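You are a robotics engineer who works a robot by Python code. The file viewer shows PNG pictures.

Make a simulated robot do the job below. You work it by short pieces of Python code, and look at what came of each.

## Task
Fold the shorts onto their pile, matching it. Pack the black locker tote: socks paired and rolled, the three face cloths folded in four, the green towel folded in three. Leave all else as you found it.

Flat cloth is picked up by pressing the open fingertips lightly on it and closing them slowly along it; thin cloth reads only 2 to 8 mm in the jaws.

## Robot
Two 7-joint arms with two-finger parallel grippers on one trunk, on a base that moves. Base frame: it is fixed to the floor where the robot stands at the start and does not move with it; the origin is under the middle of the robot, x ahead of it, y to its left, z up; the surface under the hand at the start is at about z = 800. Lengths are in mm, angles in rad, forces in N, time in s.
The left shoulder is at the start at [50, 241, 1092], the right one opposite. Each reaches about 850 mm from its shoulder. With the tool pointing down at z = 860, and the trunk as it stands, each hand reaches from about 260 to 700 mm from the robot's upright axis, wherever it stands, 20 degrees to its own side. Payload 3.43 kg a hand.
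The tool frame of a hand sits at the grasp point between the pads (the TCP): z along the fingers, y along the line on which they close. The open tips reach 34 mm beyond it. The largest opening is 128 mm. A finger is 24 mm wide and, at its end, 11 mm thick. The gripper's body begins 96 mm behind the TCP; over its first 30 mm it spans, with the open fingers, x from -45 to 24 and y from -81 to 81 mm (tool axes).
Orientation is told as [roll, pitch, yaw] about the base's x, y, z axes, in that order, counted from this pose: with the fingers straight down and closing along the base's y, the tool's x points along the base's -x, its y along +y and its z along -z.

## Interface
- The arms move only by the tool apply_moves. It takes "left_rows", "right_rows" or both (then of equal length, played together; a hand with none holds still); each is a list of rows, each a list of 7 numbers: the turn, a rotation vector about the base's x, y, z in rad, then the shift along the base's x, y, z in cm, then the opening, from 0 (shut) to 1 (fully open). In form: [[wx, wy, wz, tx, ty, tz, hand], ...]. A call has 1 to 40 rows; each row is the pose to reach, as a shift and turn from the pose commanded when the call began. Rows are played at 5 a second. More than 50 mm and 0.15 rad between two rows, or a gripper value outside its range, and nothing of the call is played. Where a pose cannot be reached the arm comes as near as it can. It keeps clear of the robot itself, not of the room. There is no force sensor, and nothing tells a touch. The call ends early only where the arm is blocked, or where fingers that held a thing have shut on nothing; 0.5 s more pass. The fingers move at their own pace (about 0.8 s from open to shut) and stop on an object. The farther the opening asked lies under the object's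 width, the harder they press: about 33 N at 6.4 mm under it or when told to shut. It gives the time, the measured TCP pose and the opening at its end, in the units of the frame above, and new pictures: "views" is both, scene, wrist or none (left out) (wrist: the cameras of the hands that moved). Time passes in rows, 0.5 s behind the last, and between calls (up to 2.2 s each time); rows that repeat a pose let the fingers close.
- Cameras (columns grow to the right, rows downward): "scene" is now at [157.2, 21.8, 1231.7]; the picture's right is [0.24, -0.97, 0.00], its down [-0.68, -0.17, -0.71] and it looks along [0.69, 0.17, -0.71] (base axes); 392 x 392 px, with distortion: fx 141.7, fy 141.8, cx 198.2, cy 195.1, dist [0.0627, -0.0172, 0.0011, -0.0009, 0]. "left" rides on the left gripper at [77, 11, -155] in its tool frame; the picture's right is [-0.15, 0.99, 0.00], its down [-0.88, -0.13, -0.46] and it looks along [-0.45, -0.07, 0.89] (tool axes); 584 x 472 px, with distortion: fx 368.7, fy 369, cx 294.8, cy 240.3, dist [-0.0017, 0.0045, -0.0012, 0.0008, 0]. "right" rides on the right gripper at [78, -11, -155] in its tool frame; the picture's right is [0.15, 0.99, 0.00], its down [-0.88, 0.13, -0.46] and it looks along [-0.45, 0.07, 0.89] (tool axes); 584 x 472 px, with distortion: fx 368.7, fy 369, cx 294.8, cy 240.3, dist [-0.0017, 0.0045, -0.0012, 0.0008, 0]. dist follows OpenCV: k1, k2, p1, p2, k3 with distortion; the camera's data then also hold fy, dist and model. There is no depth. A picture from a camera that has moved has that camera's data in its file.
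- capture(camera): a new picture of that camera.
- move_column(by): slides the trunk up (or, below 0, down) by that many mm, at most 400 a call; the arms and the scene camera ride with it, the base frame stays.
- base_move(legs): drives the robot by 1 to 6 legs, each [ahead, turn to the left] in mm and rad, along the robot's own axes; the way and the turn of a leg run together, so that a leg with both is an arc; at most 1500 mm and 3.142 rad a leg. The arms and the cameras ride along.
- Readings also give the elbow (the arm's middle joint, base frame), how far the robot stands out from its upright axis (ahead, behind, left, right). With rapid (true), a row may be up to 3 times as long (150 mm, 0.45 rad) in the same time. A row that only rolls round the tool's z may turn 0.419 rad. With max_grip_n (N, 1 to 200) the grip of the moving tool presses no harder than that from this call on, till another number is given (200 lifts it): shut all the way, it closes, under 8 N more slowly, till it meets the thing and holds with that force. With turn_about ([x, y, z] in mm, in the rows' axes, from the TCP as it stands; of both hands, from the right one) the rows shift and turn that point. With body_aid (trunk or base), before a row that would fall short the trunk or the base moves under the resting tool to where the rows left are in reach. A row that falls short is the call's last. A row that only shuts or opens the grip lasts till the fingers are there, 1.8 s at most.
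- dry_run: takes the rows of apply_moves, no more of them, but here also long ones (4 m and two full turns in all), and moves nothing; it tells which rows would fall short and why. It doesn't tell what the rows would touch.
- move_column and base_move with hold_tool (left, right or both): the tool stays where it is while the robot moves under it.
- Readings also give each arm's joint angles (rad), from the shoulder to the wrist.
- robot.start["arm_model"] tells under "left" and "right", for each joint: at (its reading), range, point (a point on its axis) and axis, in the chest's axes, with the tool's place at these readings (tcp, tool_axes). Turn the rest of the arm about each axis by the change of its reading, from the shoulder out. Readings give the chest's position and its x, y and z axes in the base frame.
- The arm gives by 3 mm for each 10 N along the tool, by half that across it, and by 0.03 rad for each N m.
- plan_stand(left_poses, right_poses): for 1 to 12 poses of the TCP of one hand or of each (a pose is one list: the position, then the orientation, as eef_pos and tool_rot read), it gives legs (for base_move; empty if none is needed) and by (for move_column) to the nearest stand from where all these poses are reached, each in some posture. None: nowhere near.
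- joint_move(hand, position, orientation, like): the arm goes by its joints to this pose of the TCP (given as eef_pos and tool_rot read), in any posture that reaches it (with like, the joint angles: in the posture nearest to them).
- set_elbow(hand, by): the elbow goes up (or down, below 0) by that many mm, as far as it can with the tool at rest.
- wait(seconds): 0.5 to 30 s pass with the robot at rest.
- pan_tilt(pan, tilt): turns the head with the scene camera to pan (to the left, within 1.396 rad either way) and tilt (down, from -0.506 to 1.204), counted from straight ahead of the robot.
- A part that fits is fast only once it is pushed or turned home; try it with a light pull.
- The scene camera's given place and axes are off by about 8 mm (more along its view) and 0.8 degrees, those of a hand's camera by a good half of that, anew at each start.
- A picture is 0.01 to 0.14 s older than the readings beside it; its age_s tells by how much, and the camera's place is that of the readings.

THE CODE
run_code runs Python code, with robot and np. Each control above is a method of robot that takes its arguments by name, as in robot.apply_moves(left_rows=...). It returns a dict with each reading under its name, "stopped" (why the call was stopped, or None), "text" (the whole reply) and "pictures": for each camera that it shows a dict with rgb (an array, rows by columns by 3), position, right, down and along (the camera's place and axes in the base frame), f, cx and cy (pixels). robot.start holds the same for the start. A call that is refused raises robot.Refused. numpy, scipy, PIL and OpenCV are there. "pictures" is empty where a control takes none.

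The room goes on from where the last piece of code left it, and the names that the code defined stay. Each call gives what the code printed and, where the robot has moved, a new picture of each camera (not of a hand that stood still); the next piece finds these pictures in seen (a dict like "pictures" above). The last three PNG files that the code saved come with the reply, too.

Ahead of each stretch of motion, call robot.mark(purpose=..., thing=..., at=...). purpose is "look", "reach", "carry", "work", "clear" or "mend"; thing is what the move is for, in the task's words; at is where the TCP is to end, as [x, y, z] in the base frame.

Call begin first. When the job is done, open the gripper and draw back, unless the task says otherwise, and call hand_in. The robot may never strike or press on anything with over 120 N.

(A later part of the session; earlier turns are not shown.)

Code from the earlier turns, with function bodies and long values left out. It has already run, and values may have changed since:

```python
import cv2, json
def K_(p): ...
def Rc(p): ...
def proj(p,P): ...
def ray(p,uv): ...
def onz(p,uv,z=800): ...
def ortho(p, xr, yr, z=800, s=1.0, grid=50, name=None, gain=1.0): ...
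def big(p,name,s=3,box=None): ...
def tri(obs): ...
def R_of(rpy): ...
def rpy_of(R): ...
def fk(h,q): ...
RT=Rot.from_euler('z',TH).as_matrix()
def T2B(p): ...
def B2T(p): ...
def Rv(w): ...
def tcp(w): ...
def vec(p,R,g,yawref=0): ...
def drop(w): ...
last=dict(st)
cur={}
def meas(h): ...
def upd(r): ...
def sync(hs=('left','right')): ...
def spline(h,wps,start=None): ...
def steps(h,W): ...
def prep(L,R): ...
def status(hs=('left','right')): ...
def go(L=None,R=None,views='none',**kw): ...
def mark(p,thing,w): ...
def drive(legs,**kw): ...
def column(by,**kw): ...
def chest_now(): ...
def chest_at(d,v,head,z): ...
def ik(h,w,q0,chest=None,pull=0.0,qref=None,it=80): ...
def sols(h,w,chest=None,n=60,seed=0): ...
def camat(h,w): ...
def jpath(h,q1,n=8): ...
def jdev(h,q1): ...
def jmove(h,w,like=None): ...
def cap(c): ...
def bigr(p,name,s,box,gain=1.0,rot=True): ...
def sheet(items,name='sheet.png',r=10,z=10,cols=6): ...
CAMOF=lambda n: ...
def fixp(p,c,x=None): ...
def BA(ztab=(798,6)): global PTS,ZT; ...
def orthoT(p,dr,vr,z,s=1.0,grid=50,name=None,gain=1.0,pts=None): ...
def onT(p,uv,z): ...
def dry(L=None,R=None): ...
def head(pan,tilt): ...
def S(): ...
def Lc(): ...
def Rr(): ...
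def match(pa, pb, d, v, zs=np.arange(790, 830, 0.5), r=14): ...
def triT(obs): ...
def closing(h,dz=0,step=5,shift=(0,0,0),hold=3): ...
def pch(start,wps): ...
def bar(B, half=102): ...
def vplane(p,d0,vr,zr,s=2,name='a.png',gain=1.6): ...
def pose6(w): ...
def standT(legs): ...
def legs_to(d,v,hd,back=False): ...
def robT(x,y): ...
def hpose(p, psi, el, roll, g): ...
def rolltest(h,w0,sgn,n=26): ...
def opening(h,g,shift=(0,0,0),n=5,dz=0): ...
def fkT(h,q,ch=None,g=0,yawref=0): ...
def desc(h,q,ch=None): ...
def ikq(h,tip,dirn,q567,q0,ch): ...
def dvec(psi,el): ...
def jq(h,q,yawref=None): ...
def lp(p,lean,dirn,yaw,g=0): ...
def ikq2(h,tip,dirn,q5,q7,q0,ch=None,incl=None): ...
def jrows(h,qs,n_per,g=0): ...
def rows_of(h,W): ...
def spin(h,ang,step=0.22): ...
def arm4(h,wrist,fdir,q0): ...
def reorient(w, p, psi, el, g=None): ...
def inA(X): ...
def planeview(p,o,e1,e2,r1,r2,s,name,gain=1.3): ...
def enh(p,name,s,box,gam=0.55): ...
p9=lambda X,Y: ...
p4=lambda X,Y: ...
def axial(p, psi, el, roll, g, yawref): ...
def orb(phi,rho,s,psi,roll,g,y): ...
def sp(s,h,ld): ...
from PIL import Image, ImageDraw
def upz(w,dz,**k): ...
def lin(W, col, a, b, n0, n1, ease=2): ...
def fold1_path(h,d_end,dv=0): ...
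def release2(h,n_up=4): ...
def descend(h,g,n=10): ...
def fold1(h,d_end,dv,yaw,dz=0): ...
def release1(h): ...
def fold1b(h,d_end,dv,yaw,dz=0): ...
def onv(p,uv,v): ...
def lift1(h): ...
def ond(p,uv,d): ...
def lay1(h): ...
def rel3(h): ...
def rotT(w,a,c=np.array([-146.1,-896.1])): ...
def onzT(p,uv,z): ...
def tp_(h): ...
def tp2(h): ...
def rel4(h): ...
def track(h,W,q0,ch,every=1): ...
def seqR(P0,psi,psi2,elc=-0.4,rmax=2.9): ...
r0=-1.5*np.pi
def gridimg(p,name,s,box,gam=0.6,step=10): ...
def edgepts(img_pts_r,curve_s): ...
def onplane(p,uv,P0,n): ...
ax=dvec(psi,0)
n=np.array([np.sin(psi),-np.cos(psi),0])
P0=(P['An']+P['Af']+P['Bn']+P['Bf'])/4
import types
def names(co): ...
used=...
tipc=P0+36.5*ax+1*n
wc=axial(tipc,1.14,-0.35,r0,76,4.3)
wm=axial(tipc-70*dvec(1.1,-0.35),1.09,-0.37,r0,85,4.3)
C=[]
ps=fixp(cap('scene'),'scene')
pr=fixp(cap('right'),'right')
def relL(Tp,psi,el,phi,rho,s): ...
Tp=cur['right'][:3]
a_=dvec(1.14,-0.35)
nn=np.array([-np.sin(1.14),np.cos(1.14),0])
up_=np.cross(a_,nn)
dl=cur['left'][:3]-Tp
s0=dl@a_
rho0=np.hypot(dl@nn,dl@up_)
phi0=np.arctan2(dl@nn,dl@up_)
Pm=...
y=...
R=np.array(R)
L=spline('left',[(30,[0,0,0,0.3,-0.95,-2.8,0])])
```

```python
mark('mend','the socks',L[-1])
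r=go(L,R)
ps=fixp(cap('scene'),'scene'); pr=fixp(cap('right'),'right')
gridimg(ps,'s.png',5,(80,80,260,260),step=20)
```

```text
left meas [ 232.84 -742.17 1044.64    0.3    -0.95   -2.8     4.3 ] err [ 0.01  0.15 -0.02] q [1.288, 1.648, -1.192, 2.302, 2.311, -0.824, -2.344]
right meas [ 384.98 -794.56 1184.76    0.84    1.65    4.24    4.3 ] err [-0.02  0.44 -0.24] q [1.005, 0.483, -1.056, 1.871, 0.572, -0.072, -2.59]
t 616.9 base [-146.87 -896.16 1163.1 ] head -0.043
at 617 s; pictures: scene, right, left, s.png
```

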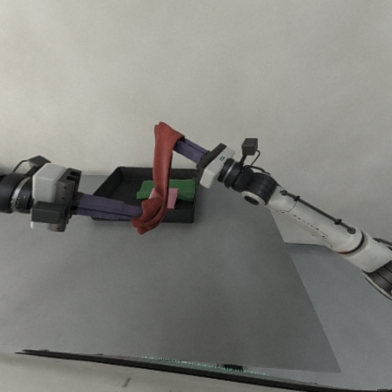

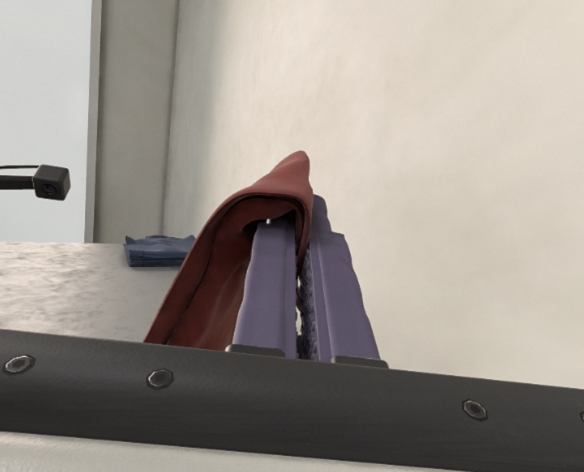

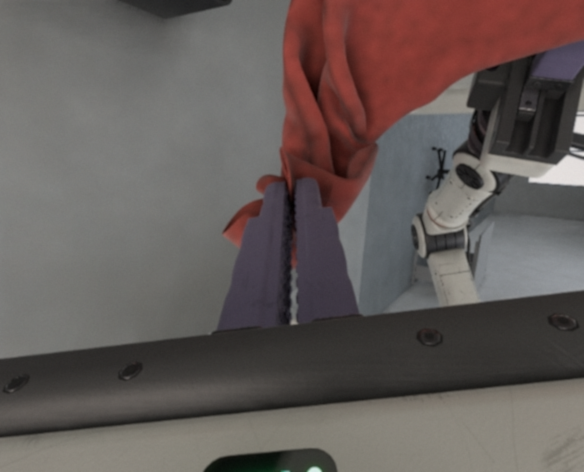

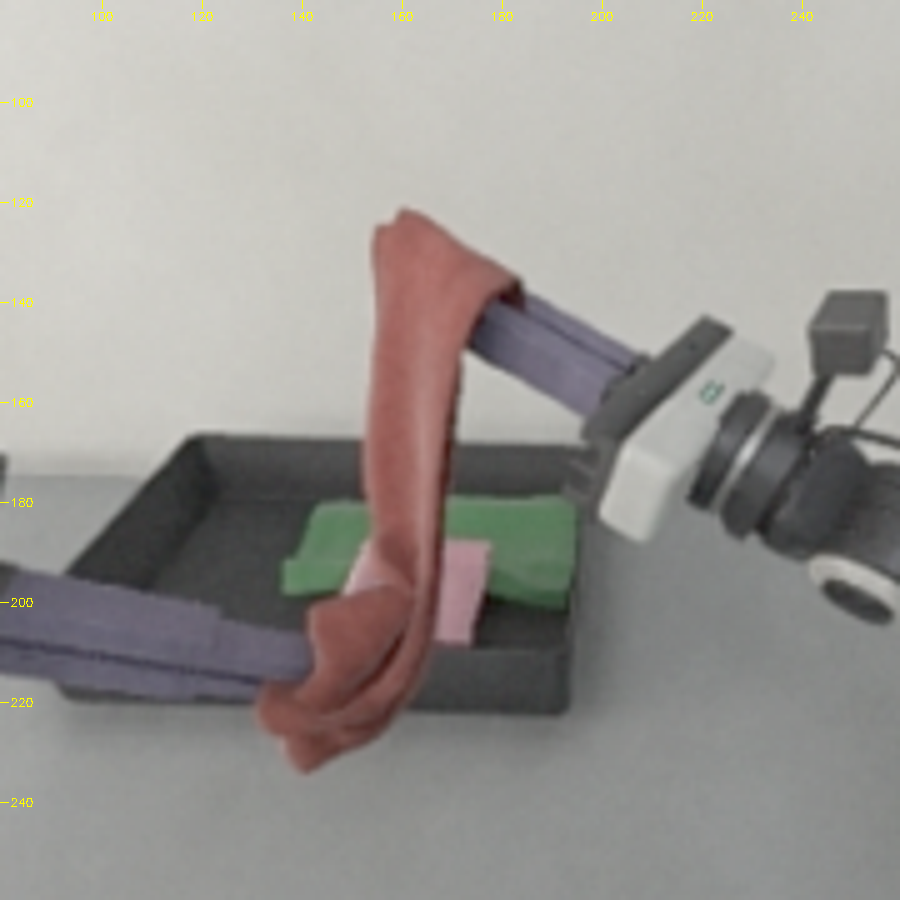

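```python
w0=cur['left'].copy()
w1=w0.copy(); w1[:3]+=[22,-4,-22]; w1[6]=0
w2=w0.copy(); w2[:3]+=[30,0,-30]; w2[6]=45
w3=w0.copy(); w3[:3]+=[35,60,-5]; w3[6]=60
w4=np.array([350,-610,1080,0.2,-0.75,-2.3,80])
L=spline('left',[(3,w1),(6,w2),(11,w3),(20,w4)])
if dry(L):
    r=go(L)
    ps=fixp(cap('scene'),'scene'); pr=fixp(cap('right'),'right')
    gridimg(ps,'s.png',5,(80,80,260,260),step=20); big(pr,'r.png',1.3)
```

```text
{'left': (17.8, 0.093)} 20 every row is in reach
left meas [ 350.55 -610.16 1080.27    0.2    -0.75   -2.3    79.7 ] err [ 0.55 -0.16  0.27] q [1.48, 1.297, -1.108, 1.548, 2.182, -1.492, -1.913]
t 621.2 base [-146.87 -896.16 1163.9 ] head -0.043
at 622 s; pictures: scene, left, s.png, r.png
```

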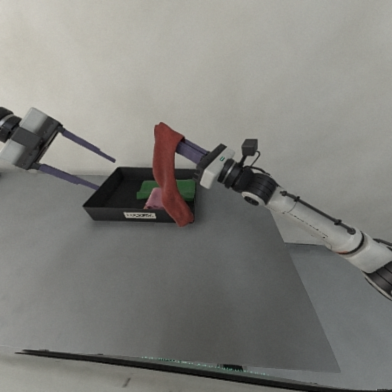

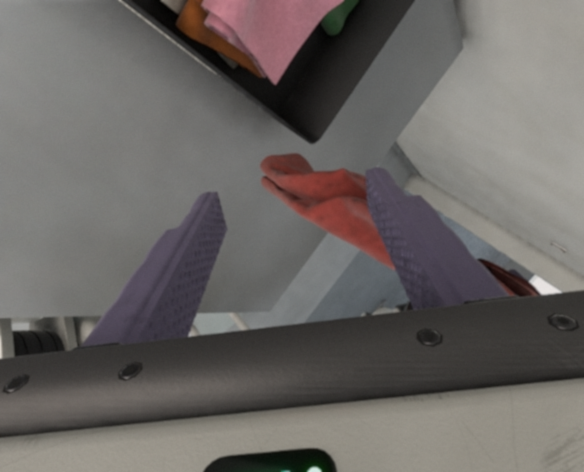

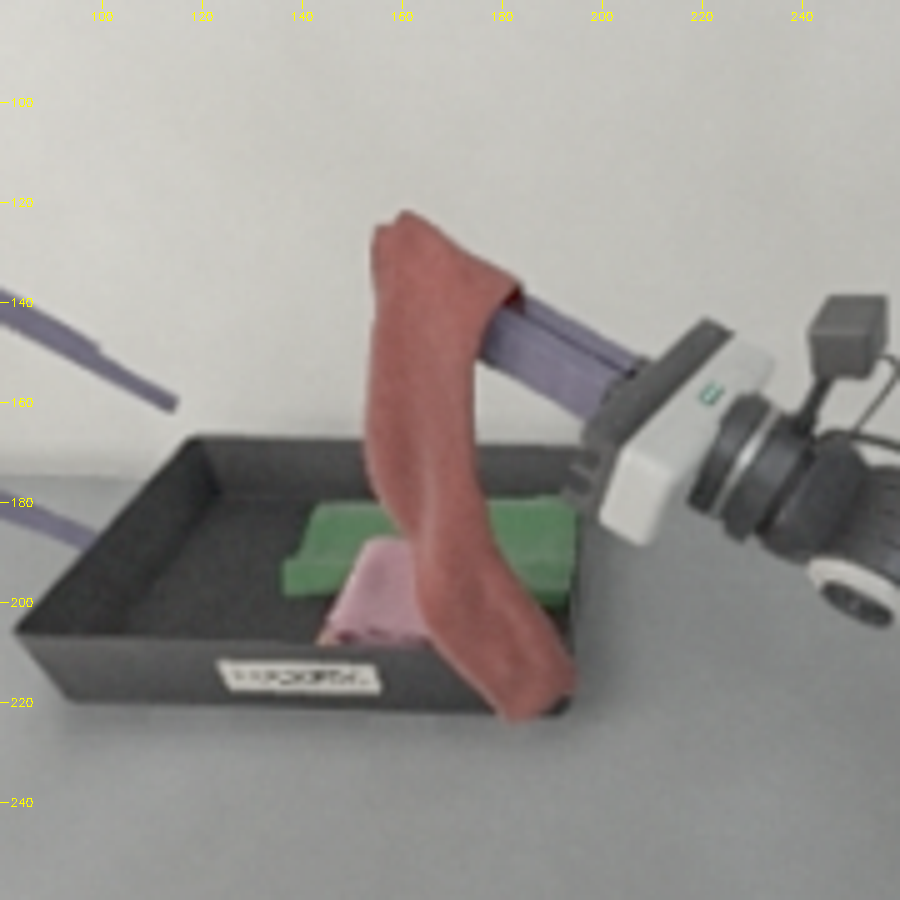

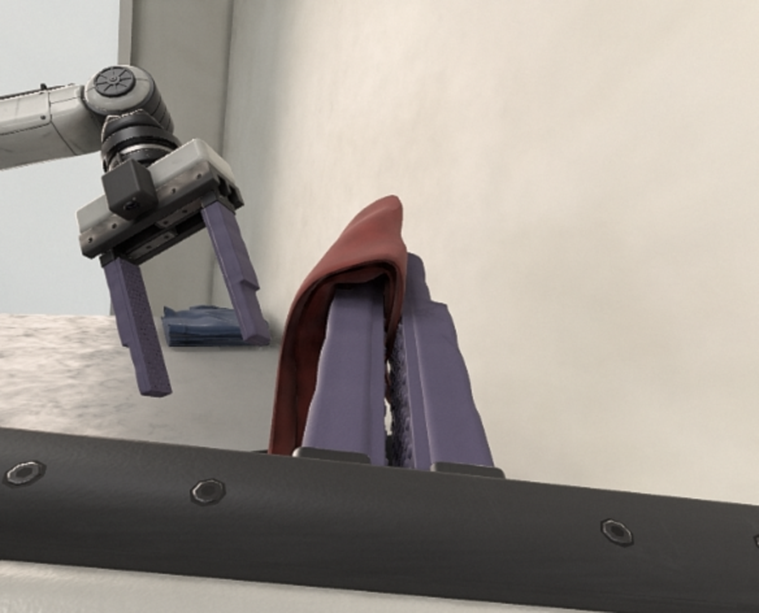

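```python
def sideview(p,name,off=18,sr=(-190,110),hr=(-340,70),sc=2.4,gam=0.65):
    w=meas('right'); a=RT.T@Rv(w)[:,2]; nn_=np.cross([0,0,1],a); nn_/=np.linalg.norm(nn_); u=np.cross(a,nn_)
    ss=np.arange(sr[1],sr[0],-1/sc); hh=np.arange(hr[1],hr[0],-1/sc)
    Sg,Hg=np.meshgrid(ss,hh); X=w[:3]+off*nn_+Sg[...,None]*a+Hg[...,None]*u
    uv=np.array(proj(p,T2B(X.reshape(-1,3)))).reshape(*Sg.shape,2).astype(np.float32)
    im=cv2.remap((255*(p['rgb']/255.)**gam).astype(np.uint8),uv[...,0],uv[...,1],cv2.INTER_CUBIC)
    for s in range(-200,121,20):
        x=int((sr[1]-s)*sc); cv2.line(im,(x,0),(x,im.shape[0] if s%60==0 else 8),(255,255,0),1); cv2.putText(im,str(s),(x+2,18),0,0.38,(255,255,0),1)
    for h in range(-340,71,20):
        y=int((hr[1]-h)*sc); cv2.line(im,(0,y),(im.shape[1] if h%100==0 else 8,y),(255,255,0),1); cv2.putText(im,str(h),(10,y-2),0,0.38,(255,255,0),1)
    Image.fromarray(im).save(name)
sideview(S(),'s.png')
```

```text
at 622 s; pictures: s.png
```

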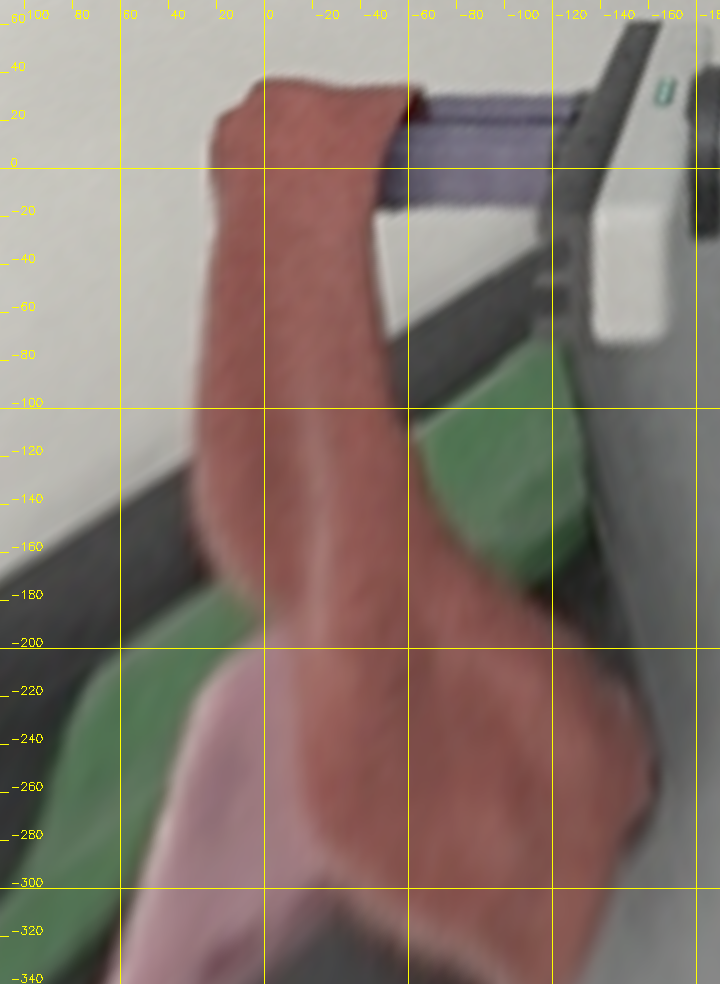

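```python
sync(['right'])
def spinrows(start,wps,y):
    Pm=pch(start,wps); W=[]
    for p in Pm: w=axial(p[:3],p[3],p[4],r0+p[5],0,y); y=w[5]; W.append(w)
    return np.array(W),Pm
st=[*cur['right'][:3],1.1,0.28,0]
for Pf,psf in (((350,-810,1060),1.15),((350,-810,1060),1.22),((330,-830,1040),1.2)):
    W,Pm=spinrows(st,[(18,[365,-800,1180,1.13,0.42,2.1]),(32,[355,-805,1160,1.17,0.5,3.8]),(44,[*Pf[:2],1110,psf,0.15,5.0]),(66,[*Pf,psf,0.06,7.7])],cur['right'][5])
    print(Pf,psf,steps('right',W),robot.dry_run(right_rows=rows_of('right',W[1::2]))['text'][:400])
    print(track('right',W,last['right_joint angles'],chest_now())[5::6].round(2))
```

```text
(350, -810, 1060) 1.15 (np.float64(3.8), 0.164) right hand would fall short: row 27 (row 27: the arm would meet the robot's body; short by 4.0 mm and 3.787 rad; another posture of the arm reaches the last pose; with body_aid the robot looks for a place from which the rows are in reach)
[[   0.95    0.47   -1.03    1.87    0.75   -0.05   -2.42    0.      0.   1007.73]
 [   0.93    0.48   -1.06    1.87    1.16    0.06   -2.      0.      0.   1003.6 ]
 [   1.09    0.54   -1.3     1.86    1.37    0.3    -1.25    0.      0.   1040.55]
 [   1.17    0.56   -1.45    1.84    1.35    0.47   -0.45    0.      0.   1060.58]
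 [   1.23    0.56   -1.57    1.81    1.34    0.6     0.33    0.      0.   1072.85]
 [   1.29    0.6    -1.64    1.85    1.42    0.58    0.92    0.      0.   1088.34]
 [   1.36    0.68   -1.65    1.96    1.67    0.33    1.31    0.      0.   1110.27]
 [   1.27    0.69   -1.55    1.97    1.74    0.21    1.93    0.      0.   1090.79]
 [   1.09    0.68   -1.36    1.96    1.96    0.06    2.58    0.      0.   1049.67]
 [   1.04    0.67   -1.32    1.95    2.37    0.03    2.97    0.      0.   1038.  ]
 [   1.02    0.67   -1.31    1.95    2.72    0.02    2.97    0.      0.   1034.14]]
(350, -810, 1060) 1.22 (np.float64(3.8), 0.164) right hand would fall short: row 26, 27 (row 26: joint 3, 7 at its end (1 is at the shoulder); short by 3.0 mm and 1.833 rad; another posture of the arm reaches the last pose; with body_aid the robot looks for a place from which the rows are in reach)
[[   0.95    0.47   -1.03    1.87    0.75   -0.05   -2.42    0.      0.   1007.73]
 [   0.93    0.48   -1.06    1.87    1.16    0.06   -2.      0.      0.   1003.6 ]
 [   1.09    0.54   -1.3     1.86    1.37    0.3    -1.25    0.      0.   1040.55]
 [   1.17    0.56   -1.44    1.84    1.36    0.46   -0.46    0.      0.   1058.7 ]
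 [   1.22    0.56   -1.56    1.81    1.34    0.6     0.32    0.      0.   1070.76]
 [   1.31    0.6    -1.67    1.83    1.37    0.59    0.99    0.      0.   1093.39]
 [   1.48    0.67   -1.78    1.9     1.42    0.41    1.64    0.      0.   1136.65]
 [   1.55    0.66   -1.87    1.91    1.46    0.41    2.38    0.      0.   1152.22]
 [   1.71    0.59   -2.1     1.9     1.57    0.55    2.97    0.05    0.34 1189.72]
 [   1.7     0.58   -2.12    1.89    1.57    0.55    2.97    0.17    1.18 1188.59]
 [   1.7     0.58   -2.13    1.88    1.57    0.56    2.97    0.22    1.54 1188.06]]
(330, -830, 1040) 1.2 (np.float64(5.7), 0.164) right hand would fall short: row 27 (row 27: joint 7 at its end (1 is at the shoulder); short by 8.0 mm and 6.004 rad; another posture of the arm reaches the last pose; with body_aid the robot looks for a place from which the rows are in reach)
[[   0.95    0.47   -1.03    1.87    0.75   -0.05   -2.42    0.      0.   1007.73]
 [   0.93    0.48   -1.06    1.87    1.16    0.06   -2.      0.      0.   1003.6 ]
 [   1.09    0.54   -1.3     1.86    1.37    0.3    -1.25    0.      0.   1040.55]
 [   1.17    0.56   -1.44    1.84    1.36    0.47   -0.46    0.      0.   1059.45]
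 [   1.23    0.55   -1.56    1.81    1.34    0.6     0.32    0.      0.   1071.59]
 [   1.3     0.62   -1.66    1.87    1.38    0.58    0.96    0.      0.   1092.18]
 [   1.44    0.75   -1.74    2.01    1.48    0.38    1.54    0.      0.   1129.3 ]
 [   1.48    0.76   -1.81    2.01    1.5     0.37    2.27    0.      0.   1137.43]
 [   1.62    0.7    -2.03    1.99    1.57    0.5     2.97    0.04    0.24 1166.89]
 [   1.63    0.68   -2.1     1.98    1.57    0.54    2.97    0.15    1.08 1169.06]
 [   1.63    0.66   -2.13    1.97    1.57    0.56    2.97    0.2     1.44 1169.23]]
at 623 s; pictures: scene
```

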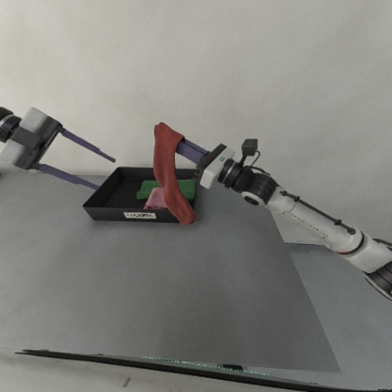

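```python
W,Pm=spinrows(st,[(17,[365,-800,1178,1.13,0.42,2.2])],cur['right'][5])
Pm[:,5]=lin(Pm.copy(),5,0,2.2,0,17,2)[:,5]
def torows(Pm,y):
    W=[]
    for p in Pm: w=axial(p[:3],p[3],p[4],r0+p[5],0,y); y=w[5]; W.append(w)
    return np.array(W)
W=torows(Pm,cur['right'][5])
if dry(None,W):
    mark('mend','the socks',W[-1])
    r=go(None,W); st=Pm[-1].copy()
    ps=fixp(cap('scene'),'scene'); sideview(ps,'s.png',hr=(-280,70)); gridimg(ps,'s2.png',5,(100,90,260,240),step=20)
```

```text
{'right': (1.9, 0.148)} 17 every row is in reach
right meas [ 365.64 -800.57 1177.74    0.85    1.79    2.07    4.3 ] err [ 0.64 -0.57 -0.26] q [1.082, 0.546, -1.29, 1.862, 1.37, 0.297, -1.15]
t 626.9 base [-146.86 -895.96 1163.2 ] head -0.043
at 627 s; pictures: scene, right, s.png, s2.png
```

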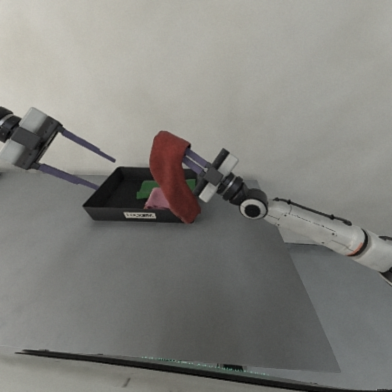

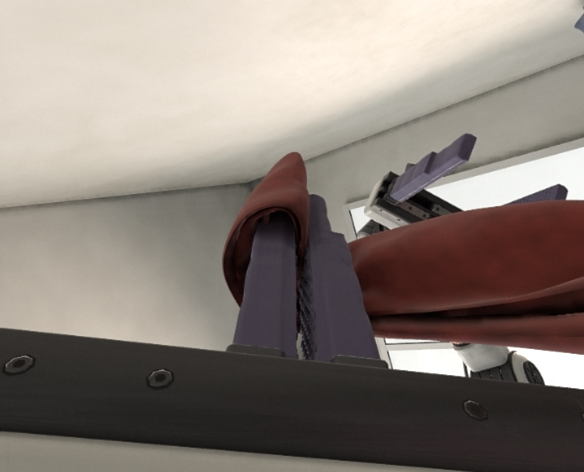

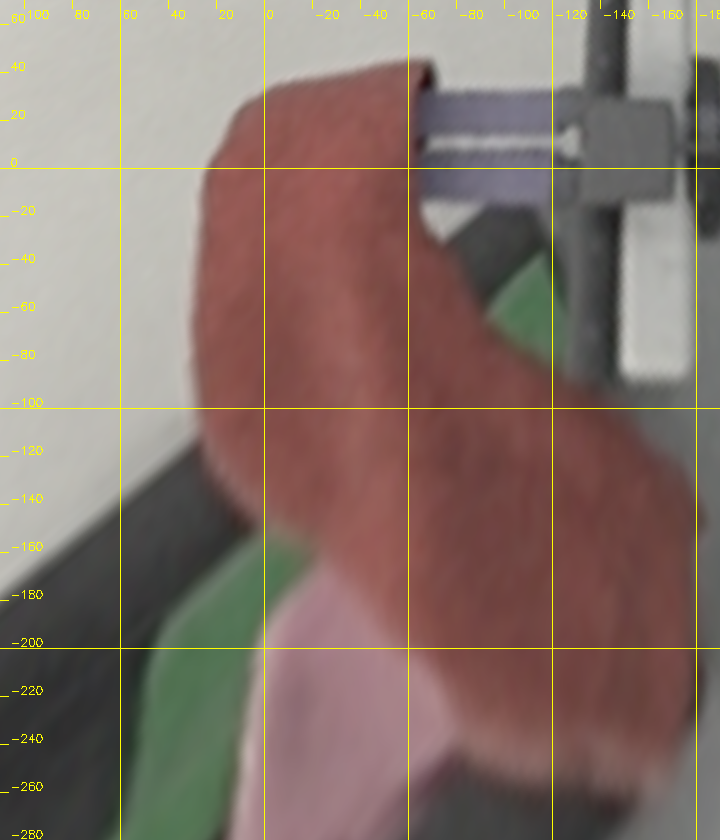

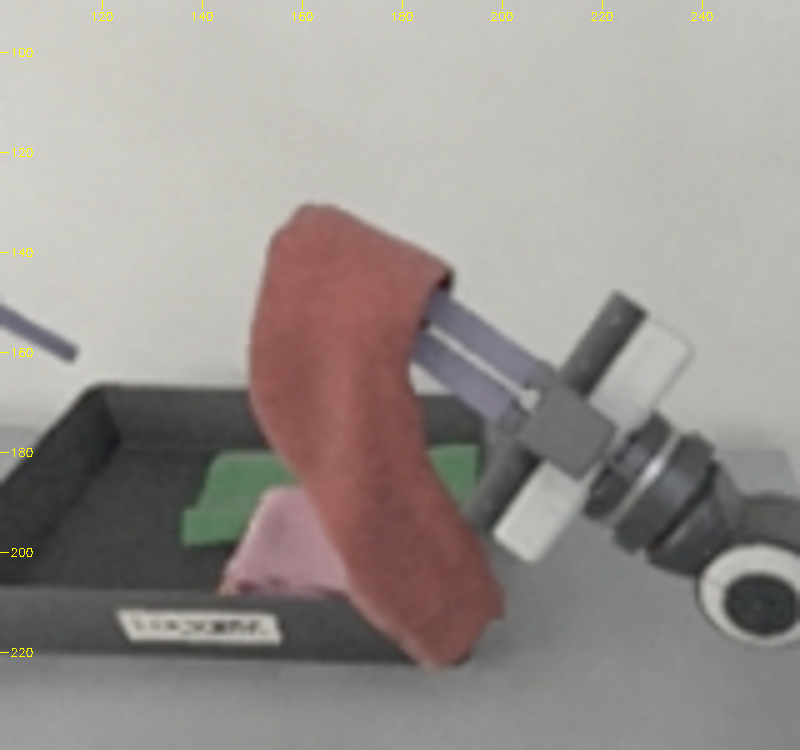

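```python
sync(['right'])
for Pf,psf,elf in (((340,-820,1110),1.12,0.06),((340,-820,1110),1.14,0.04),((340,-820,1080),1.12,0.0),((340,-820,1120),1.10,0.0)):
    Pm=pch(st,[(14,[345,-816,1145,psf+0.01,0.12,0]),(24,[*Pf,psf,elf,0]),(40,[*Pf,psf,elf,0])])
    Pm=lin(Pm,5,st[5],7.6,0,40,2); W=torows(Pm,cur['right'][5])
    print(Pf,psf,steps('right',W),robot.dry_run(right_rows=rows_of('right',W))['text'][:400])
    print(track('right',W,last['right_joint angles'],chest_now())[4::5].round(2))
```

```text
(340, -820, 1110) 1.12 (np.float64(4.5), 0.145) every row is in reach
[[   1.12    0.59   -1.3     1.92    1.56    0.23   -0.73    0.      0.   1050.08]
 [   1.22    0.68   -1.37    2.01    2.17    0.16   -0.53    0.      0.   1080.44]
 [   1.28    0.72   -1.42    2.05    2.6     0.14   -0.2     0.      0.   1096.5 ]
 [   1.23    0.73   -1.4     2.07    2.83    0.14    0.24    0.      0.   1085.6 ]
 [   1.22    0.74   -1.41    2.07    2.83    0.14    0.94    0.      0.   1082.75]
 [   1.22    0.74   -1.41    2.07    2.83    0.14    1.65    0.      0.   1082.73]
 [   1.22    0.74   -1.41    2.07    2.83    0.14    2.36    0.      0.   1082.76]
 [   1.22    0.74   -1.41    2.07    2.83    0.14    2.92    0.      0.   1082.8 ]]
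(340, -820, 1110) 1.14 (np.float64(4.4), 0.146) every row is in reach
[[   1.13    0.6    -1.32    1.91    1.52    0.25   -0.68    0.      0.   1054.19]
 [   1.2     0.68   -1.34    2.      2.02    0.13   -0.39    0.      0.   1075.83]
 [   1.29    0.72   -1.42    2.04    2.47    0.11   -0.06    0.      0.   1098.76]
 [   1.27    0.74   -1.43    2.05    2.83    0.11    0.27    0.      0.   1094.16]
 [   1.27    0.74   -1.45    2.06    2.83    0.12    0.97    0.      0.   1094.36]
 [   1.27    0.74   -1.45    2.06    2.83    0.12    1.68    0.      0.   1094.35]
 [   1.27    0.74   -1.45    2.06    2.83    0.12    2.39    0.      0.   1094.37]
 [   1.27    0.74   -1.45    2.06    2.83    0.12    2.96    0.      0.   1094.42]]
(340, -820, 1080) 1.12 (np.float64(8.5), 0.145) every row is in reach
[[   1.12    0.59   -1.31    1.92    1.54    0.24   -0.72    0.      0.   1050.52]
 [   1.2     0.68   -1.35    2.01    2.12    0.16   -0.5     0.      0.   1076.23]
 [   1.3     0.73   -1.43    2.05    2.58    0.15   -0.17    0.      0.   1100.26]
 [   1.26    0.74   -1.46    2.06    2.83    0.14    0.24    0.      0.   1091.13]
 [   1.24    0.74   -1.48    2.06    2.83    0.15    0.93    0.      0.   1086.89]
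 [   1.24    0.74   -1.48    2.06    2.83    0.15    1.64    0.      0.   1086.87]
 [   1.24    0.74   -1.48    2.06    2.83    0.15    2.35    0.      0.   1086.89]
 [   1.24    0.74   -1.48    2.06    2.83    0.15    2.92    0.      0.   1086.94]]
(340, -820, 1120) 1.1 (np.float64(3.5), 0.145) every row is in reach
[[   1.11    0.59   -1.3     1.92    1.56    0.24   -0.74    0.      0.   1047.67]
 [   1.21    0.68   -1.36    2.02    2.18    0.18   -0.57    0.      0.   1076.18]
 [   1.31    0.72   -1.44    2.07    2.66    0.19   -0.25    0.      0.   1102.56]
 [   1.4     0.75   -1.54    2.1     2.83    0.21    0.35    0.      0.   1123.76]
 [   1.45    0.75   -1.59    2.11    2.83    0.22    1.09    0.      0.   1134.8 ]
 [   1.45    0.75   -1.59    2.11    2.83    0.22    1.8     0.      0.   1134.79]
 [   1.45    0.75   -1.59    2.11    2.83    0.22    2.51    0.      0.   1134.83]
 [   1.44    0.75   -1.57    2.11    2.83    0.22    2.97    2.67    0.1  1130.92]]
at 630 s; pictures: scene
```

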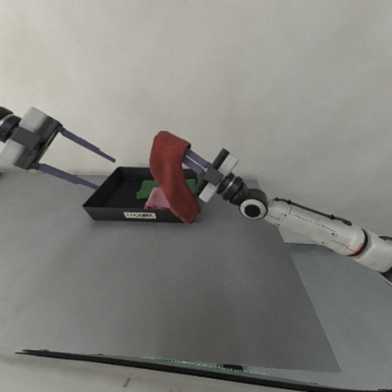

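```python
Pm=pch(st,[(15,[343,-817,1135,1.13,0.08,0])]); Pm=lin(Pm,5,st[5],4.2,0,15,1); W=torows(Pm,cur['right'][5])
if dry(None,W):
    mark('mend','the socks',W[-1])
    r=go(None,W); st=Pm[-1].copy()
    ps=fixp(cap('scene'),'scene'); sideview(ps,'s.png',off=25,hr=(-280,70)); gridimg(ps,'s2.png',5,(100,110,260,260),step=20); big(fixp(cap('left'),'left'),'l.png',1.5)
```

```text
{'right': (4.4, 0.147)} 15 every row is in reach
right meas [ 342.69 -817.   1135.23    0.7     1.49    0.08    4.3 ] err [-0.31  0.    0.23] q [1.375, 0.735, -1.518, 2.061, 2.484, 0.169, -0.026]
t 636.3 base [-146.86 -896.06 1163.3 ] head -0.043
at 637 s; pictures: scene, right, s.png, s2.png, l.png
```

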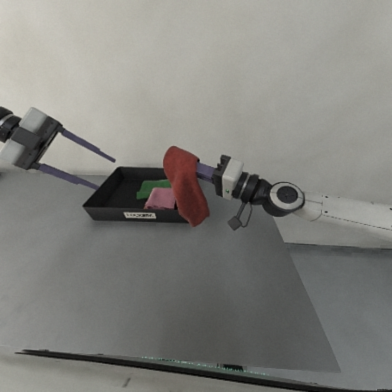

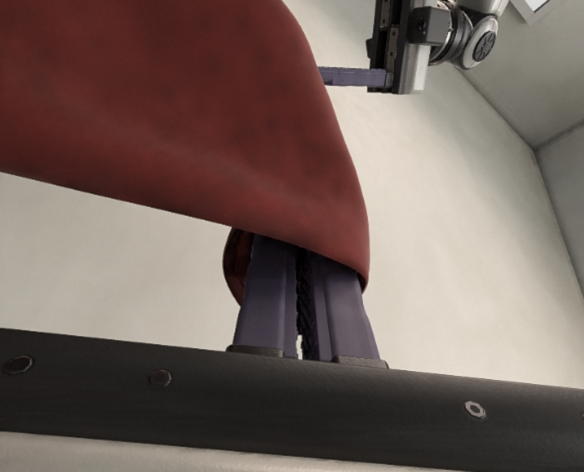

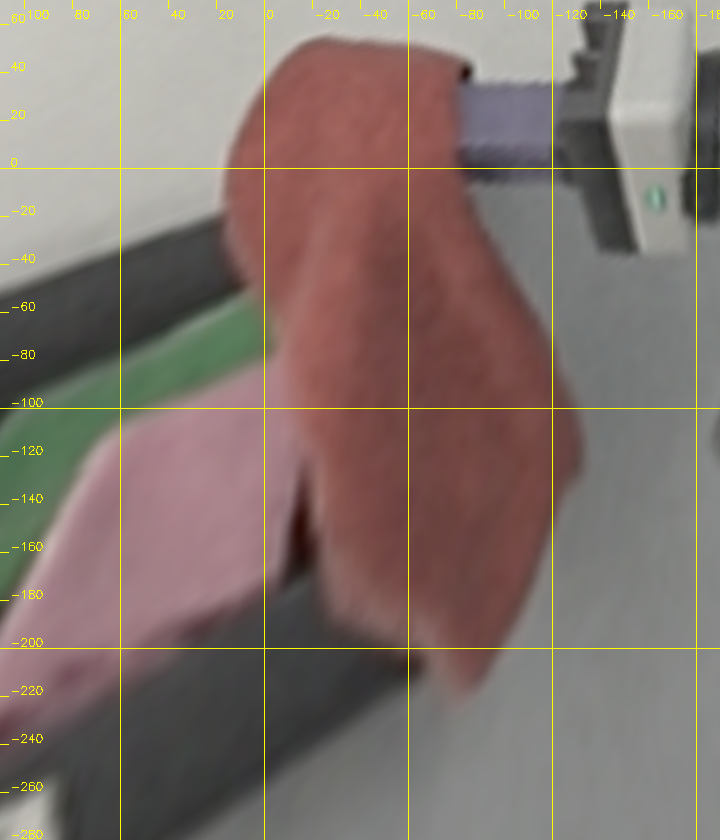

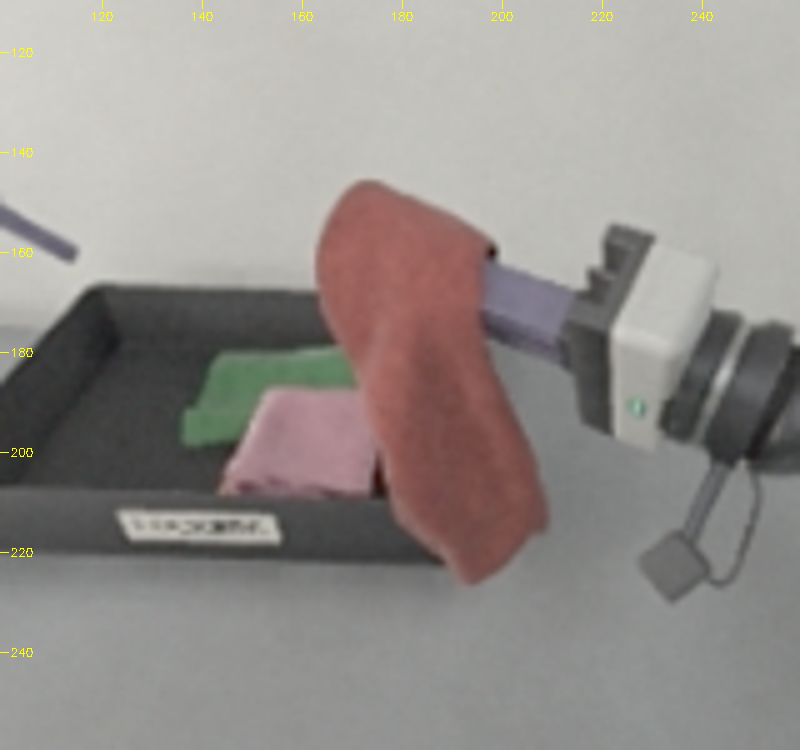

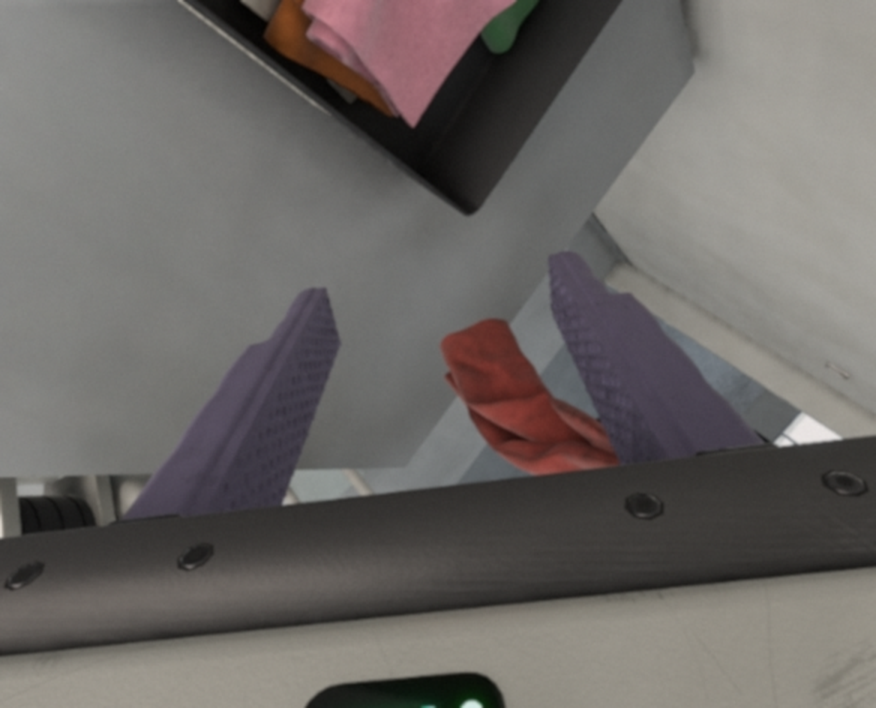

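```python
sync(['right'])
for Pf,psf,elf in (((340,-820,1010),1.12,-0.35),((340,-820,1010),1.06,-0.35),((340,-820,1010),1.0,-0.35),((340,-820,1040),1.06,-0.35),((340,-820,1000),1.06,-0.45)):
    Pm=pch(st,[(10,[*Pf,psf,elf,0]),(30,[*Pf,psf,elf,0])])
    Pm=lin(Pm,5,st[5],7.6,2,30,2); W=torows(Pm,cur['right'][5])
    print(Pf,psf,elf,steps('right',W),robot.dry_run(right_rows=rows_of('right',W))['text'][:300])
    print(track('right',W,last['right_joint angles'],chest_now())[[4,9,19,29]].round(2))
```

```text
(340, -820, 1010) 1.12 -0.35 (np.float64(16.4), 0.146) right hand would fall short: row 28, 29, 30 (row 28: joint 5, 7 at its end (1 is at the shoulder); short by 1.0 mm and 0.14 rad; another posture of the arm reaches the last pose; with body_aid the robot looks for a place from which the rows are in reach)
[[   1.61    0.72   -1.8     2.07    2.78    0.19    0.07    0.      0.   1167.69]
 [   1.85    0.59   -2.1     2.04    2.83    0.21    0.84    0.      0.   1227.47]
 [   1.85    0.59   -2.1     2.04    2.83    0.21    2.15    0.      0.   1227.45]
 [   1.81    0.61   -2.05    2.04    2.83    0.21    2.97    8.68    0.32 1215.98]]
(340, -820, 1010) 1.06 -0.35 (np.float64(16.4), 0.147) right hand would fall short: row 27, 28, 29, 30 (row 27: joint 5, 7 at its end (1 is at the shoulder); short by 1.0 mm and 0.07 rad; another posture of the arm reaches the last pose; with body_aid the robot looks for a place from which the rows are in reach)
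[[   1.62    0.71   -1.82    2.09    2.81    0.25    0.05    0.      0.   1171.41]
 [   1.91    0.55   -2.16    2.08    2.83    0.33    0.91    0.01    0.   1243.23]
 [   1.91    0.55   -2.16    2.08    2.83    0.33    2.22    0.01    0.   1243.22]
 [   1.82    0.59   -2.07    2.09    2.83    0.33    2.97   15.64    0.36 1220.62]]
(340, -820, 1010) 1.0 -0.35 (np.float64(16.4), 0.149) right hand would fall short: row 27, 28, 29, 30 (row 27: joint 5, 7 at its end (1 is at the shoulder); short by 2.0 mm and 0.14 rad; another posture of the arm reaches the last pose; with body_aid the robot looks for a place from which the rows are in reach)
[[   1.64    0.7    -1.84    2.11    2.83    0.31    0.04    0.01    0.   1174.76]
 [   1.98    0.49   -2.23    2.12    2.83    0.45    1.      0.01    0.   1262.84]
 [   1.98    0.49   -2.23    2.12    2.83    0.45    2.31    0.01    0.   1262.83]
 [   1.83    0.57   -2.07    2.13    2.83    0.45    2.97   24.52    0.39 1223.65]]
(340, -820, 1040) 1.06 -0.35 (np.float64(11.9), 0.147) right hand would fall short: row 27, 28, 29, 30 (row 27: joint 5, 7 at its end (1 is at the shoulder); short by 2.0 mm and 0.157 rad; another posture of the arm reaches the last pose; with body_aid the robot looks for a place from which the rows are in reach)
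[[   1.69    0.71   -1.84    2.1     2.83    0.25    0.08    0.      0.   1187.31]
 [   2.04    0.53   -2.2     2.1     2.83    0.3     1.02    0.      0.   1276.23]
 [   2.04    0.53   -2.2     2.1     2.83    0.3     2.33    0.01    0.   1276.23]
 [   1.94    0.58   -2.09    2.11    2.83    0.31    2.97   18.74    0.46 1251.1 ]]
(340, -820, 1000) 1.06 -0.45 (np.float64(17.4), 0.155) right hand would fall short: row 26, 27, 28, 29, 30 (row 26: joint 5, 7 at its end (1 is at the shoulder); short by 1.0 mm and 0.105 rad; another posture of the arm reaches the last pose; with body_aid the robot looks for a place from which the rows are in reach)
[[   1.73    0.69   -1.91    2.09    2.83    0.25    0.1     0.      0.   1196.43]
 [   2.07    0.44   -2.29    2.06    2.83    0.3     1.08    0.01    0.   1287.88]
 [   2.07    0.44   -2.29    2.06    2.83    0.3     2.39    0.01    0.   1287.89]
 [   1.97    0.5    -2.19    2.08    2.83    0.31    2.97   20.63    0.51 1262.31]]
at 638 s; pictures: scene
```

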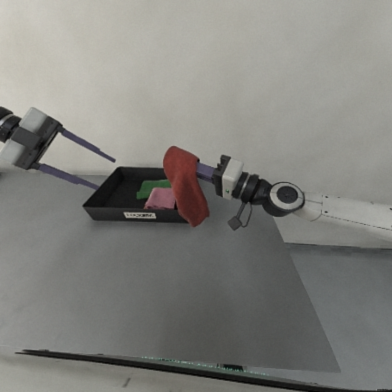

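```python
Pm=pch(st,[(9,[338,-820,1020,1.14,-0.38,0]),(17,[338,-820,1008,1.14,-0.42,0])]); Pm=lin(Pm,5,st[5],5.5,6,17,2); W=torows(Pm,cur['right'][5])
if dry(None,W):
    mark('mend','the socks',W[-1])
    r=go(None,W); st=Pm[-1].copy()
    ps=fixp(cap('scene'),'scene'); sideview(ps,'s.png',off=25,hr=(-200,80)); gridimg(ps,'s2.png',7,(130,150,250,260),step=20); big(fixp(cap('left'),'left'),'l.png',3,(200,100,500,340))
```

```text
{'right': (16.0, 0.146)} 17 every row is in reach
right meas [ 338.22 -819.65 1008.19    0.48    1.04   -1.22    4.3 ] err [0.22 0.35 0.19] q [2.016, 0.501, -2.243, 2.019, 2.578, 0.183, 1.616]
t 642.0 base [-146.86 -895.96 1163.5 ] head -0.043
at 643 s; pictures: scene, right, s.png, s2.png, l.png
```

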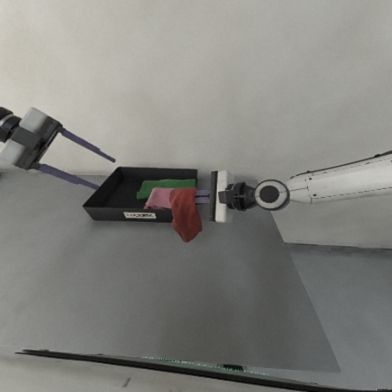

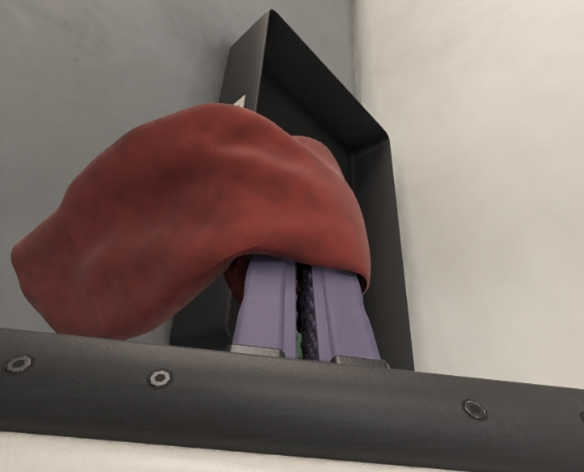

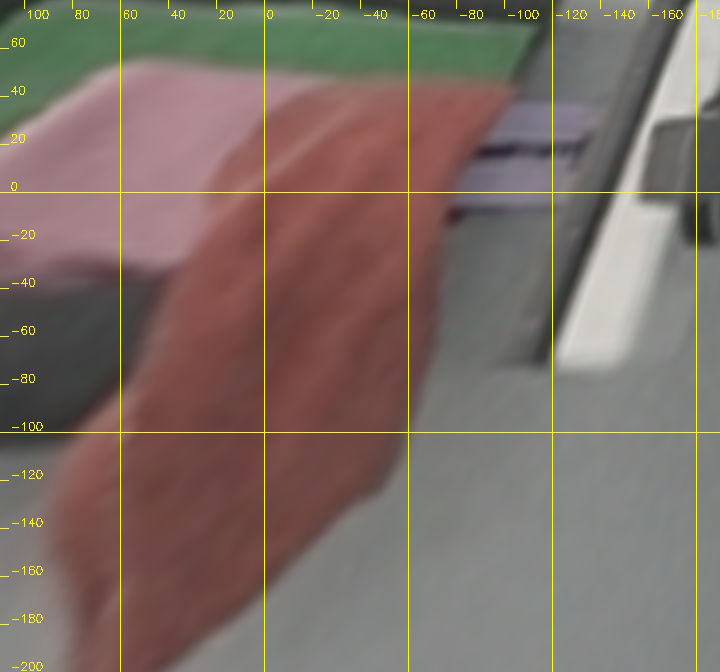

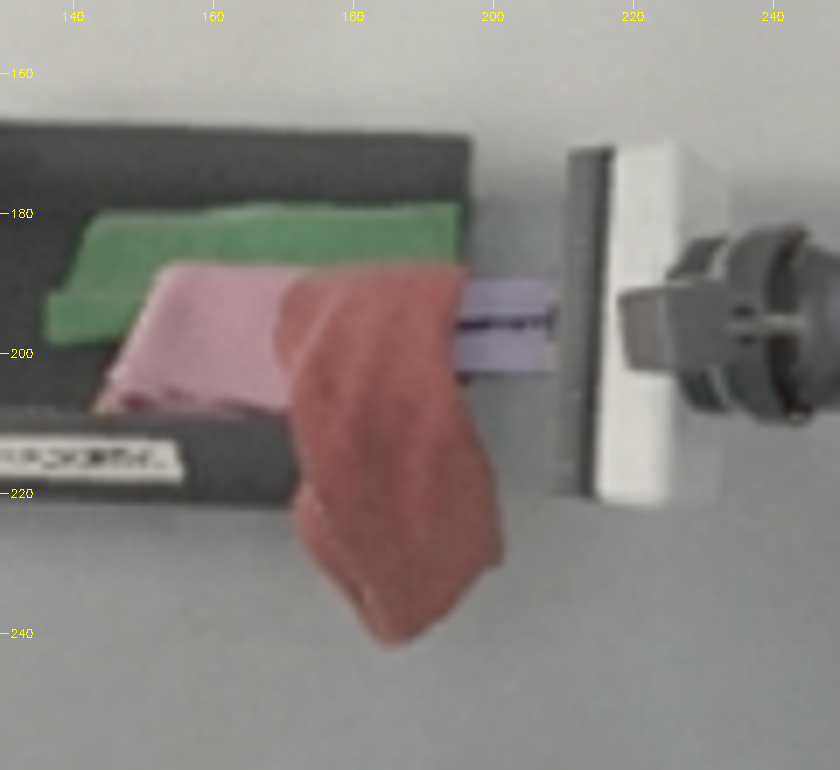

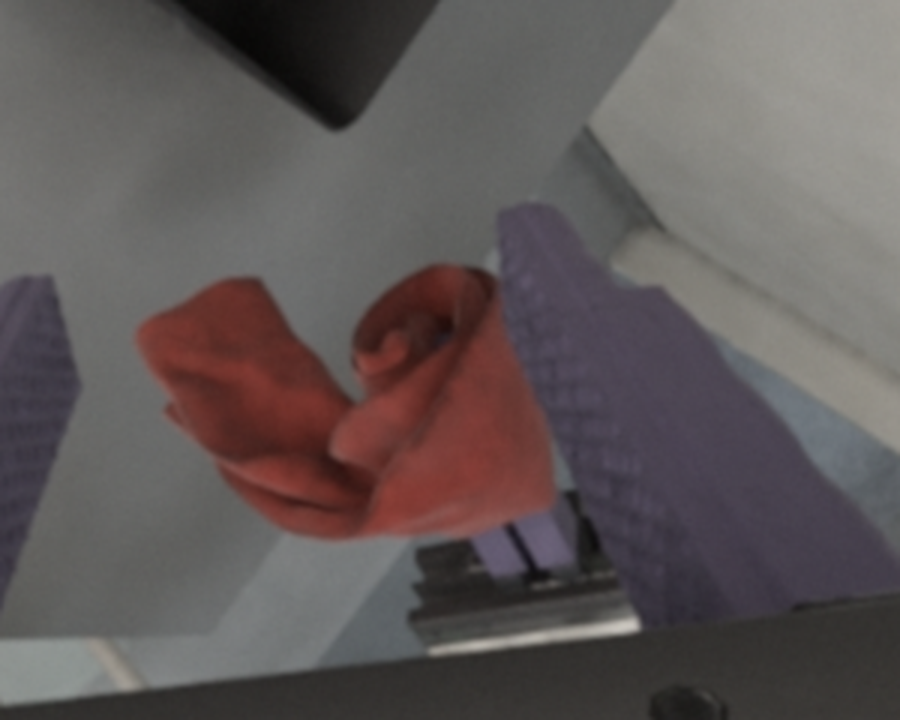

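```python
sync(['right'])
for rm in (7.75,7.65,7.55):
    Pm=pch(st,[(8,[338,-820,1008,1.14,-0.40,0]),(22,[340,-820,1050,1.13,0.0,0])])
    Pm[:,5]=pch([st[5]],[(10,[6.8]),(22,[rm])])[:,0]; W=torows(Pm,cur['right'][5])
    print(track('right',W,last['right_joint angles'],chest_now())[[4,9,15,21]].round(2))
    if dry(None,W): break
else: W=None
if W is not None:
    mark('mend','the socks',W[-1])
    r=go(None,W); st=Pm[-1].copy()
    ps=fixp(cap('scene'),'scene'); gridimg(ps,'s2.png',7,(130,140,250,250),step=20); big(fixp(cap('left'),'left'),'l.png',3,(200,100,500,340))
```

```text
[[   1.95    0.54   -2.18    2.02    2.82    0.17    1.85    0.      0.   1255.07]
 [   1.88    0.58   -2.12    2.03    2.83    0.18    2.55    0.      0.   1235.78]
 [   1.44    0.73   -1.73    2.04    2.83    0.16    2.85    0.      0.   1129.26]
 [   1.1     0.73   -1.41    2.02    2.83    0.09    2.97    0.      0.   1055.69]]
{'right': (3.1, 0.174)} 22 every row is in reach
[[   1.95    0.54   -2.18    2.02    2.82    0.17    1.86    0.      0.   1254.87]
 [   1.88    0.58   -2.12    2.03    2.83    0.18    2.55    0.      0.   1235.77]
 [   1.45    0.73   -1.73    2.04    2.82    0.16    2.81    0.      0.   1129.86]
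 [   1.11    0.73   -1.42    2.02    2.79    0.09    2.91    0.      0.   1056.75]]
{'right': (3.1, 0.175)} 22 every row is in reach
[[   1.95    0.54   -2.17    2.02    2.82    0.17    1.86    0.      0.   1254.66]
 [   1.88    0.58   -2.12    2.03    2.83    0.18    2.55    0.      0.   1235.77]
 [   1.45    0.73   -1.74    2.04    2.8     0.16    2.76    0.      0.   1130.69]
 [   1.11    0.73   -1.42    2.02    2.75    0.09    2.85    0.      0.   1057.79]]
{'right': (3.1, 0.176)} 22 every row is in reach
at 643 s; pictures: scene
```

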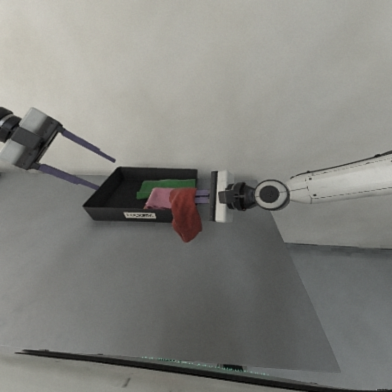

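```python
Pm=pch(st,[(10,[338,-820,1008,1.14,-0.40,0]),(26,[340,-820,1045,1.13,0.0,0])])
Pm[:,5]=pch([st[5]],[(12,[6.8]),(26,[7.72])])[:,0]; W=torows(Pm,cur['right'][5])
if dry(None,W):
    mark('mend','the socks',W[-1])
    r=go(None,W); st=Pm[-1].copy()
    ps=fixp(cap('scene'),'scene'); gridimg(ps,'s2.png',7,(130,140,250,250),step=20); big(fixp(cap('left'),'left'),'l.png',3,(200,100,500,340))
```

```text
{'right': (2.2, 0.146)} 26 every row is in reach
right meas [ 340.21 -820.78 1044.31    0.68    1.42   -3.45    4.3 ] err [ 0.21 -0.78 -0.69] q [1.072, 0.724, -1.396, 2.014, 2.806, 0.087, 2.936]
t 647.9 base [-146.86 -896.06 1163.1 ] head -0.043
at 648 s; pictures: scene, right, s2.png, l.png
```

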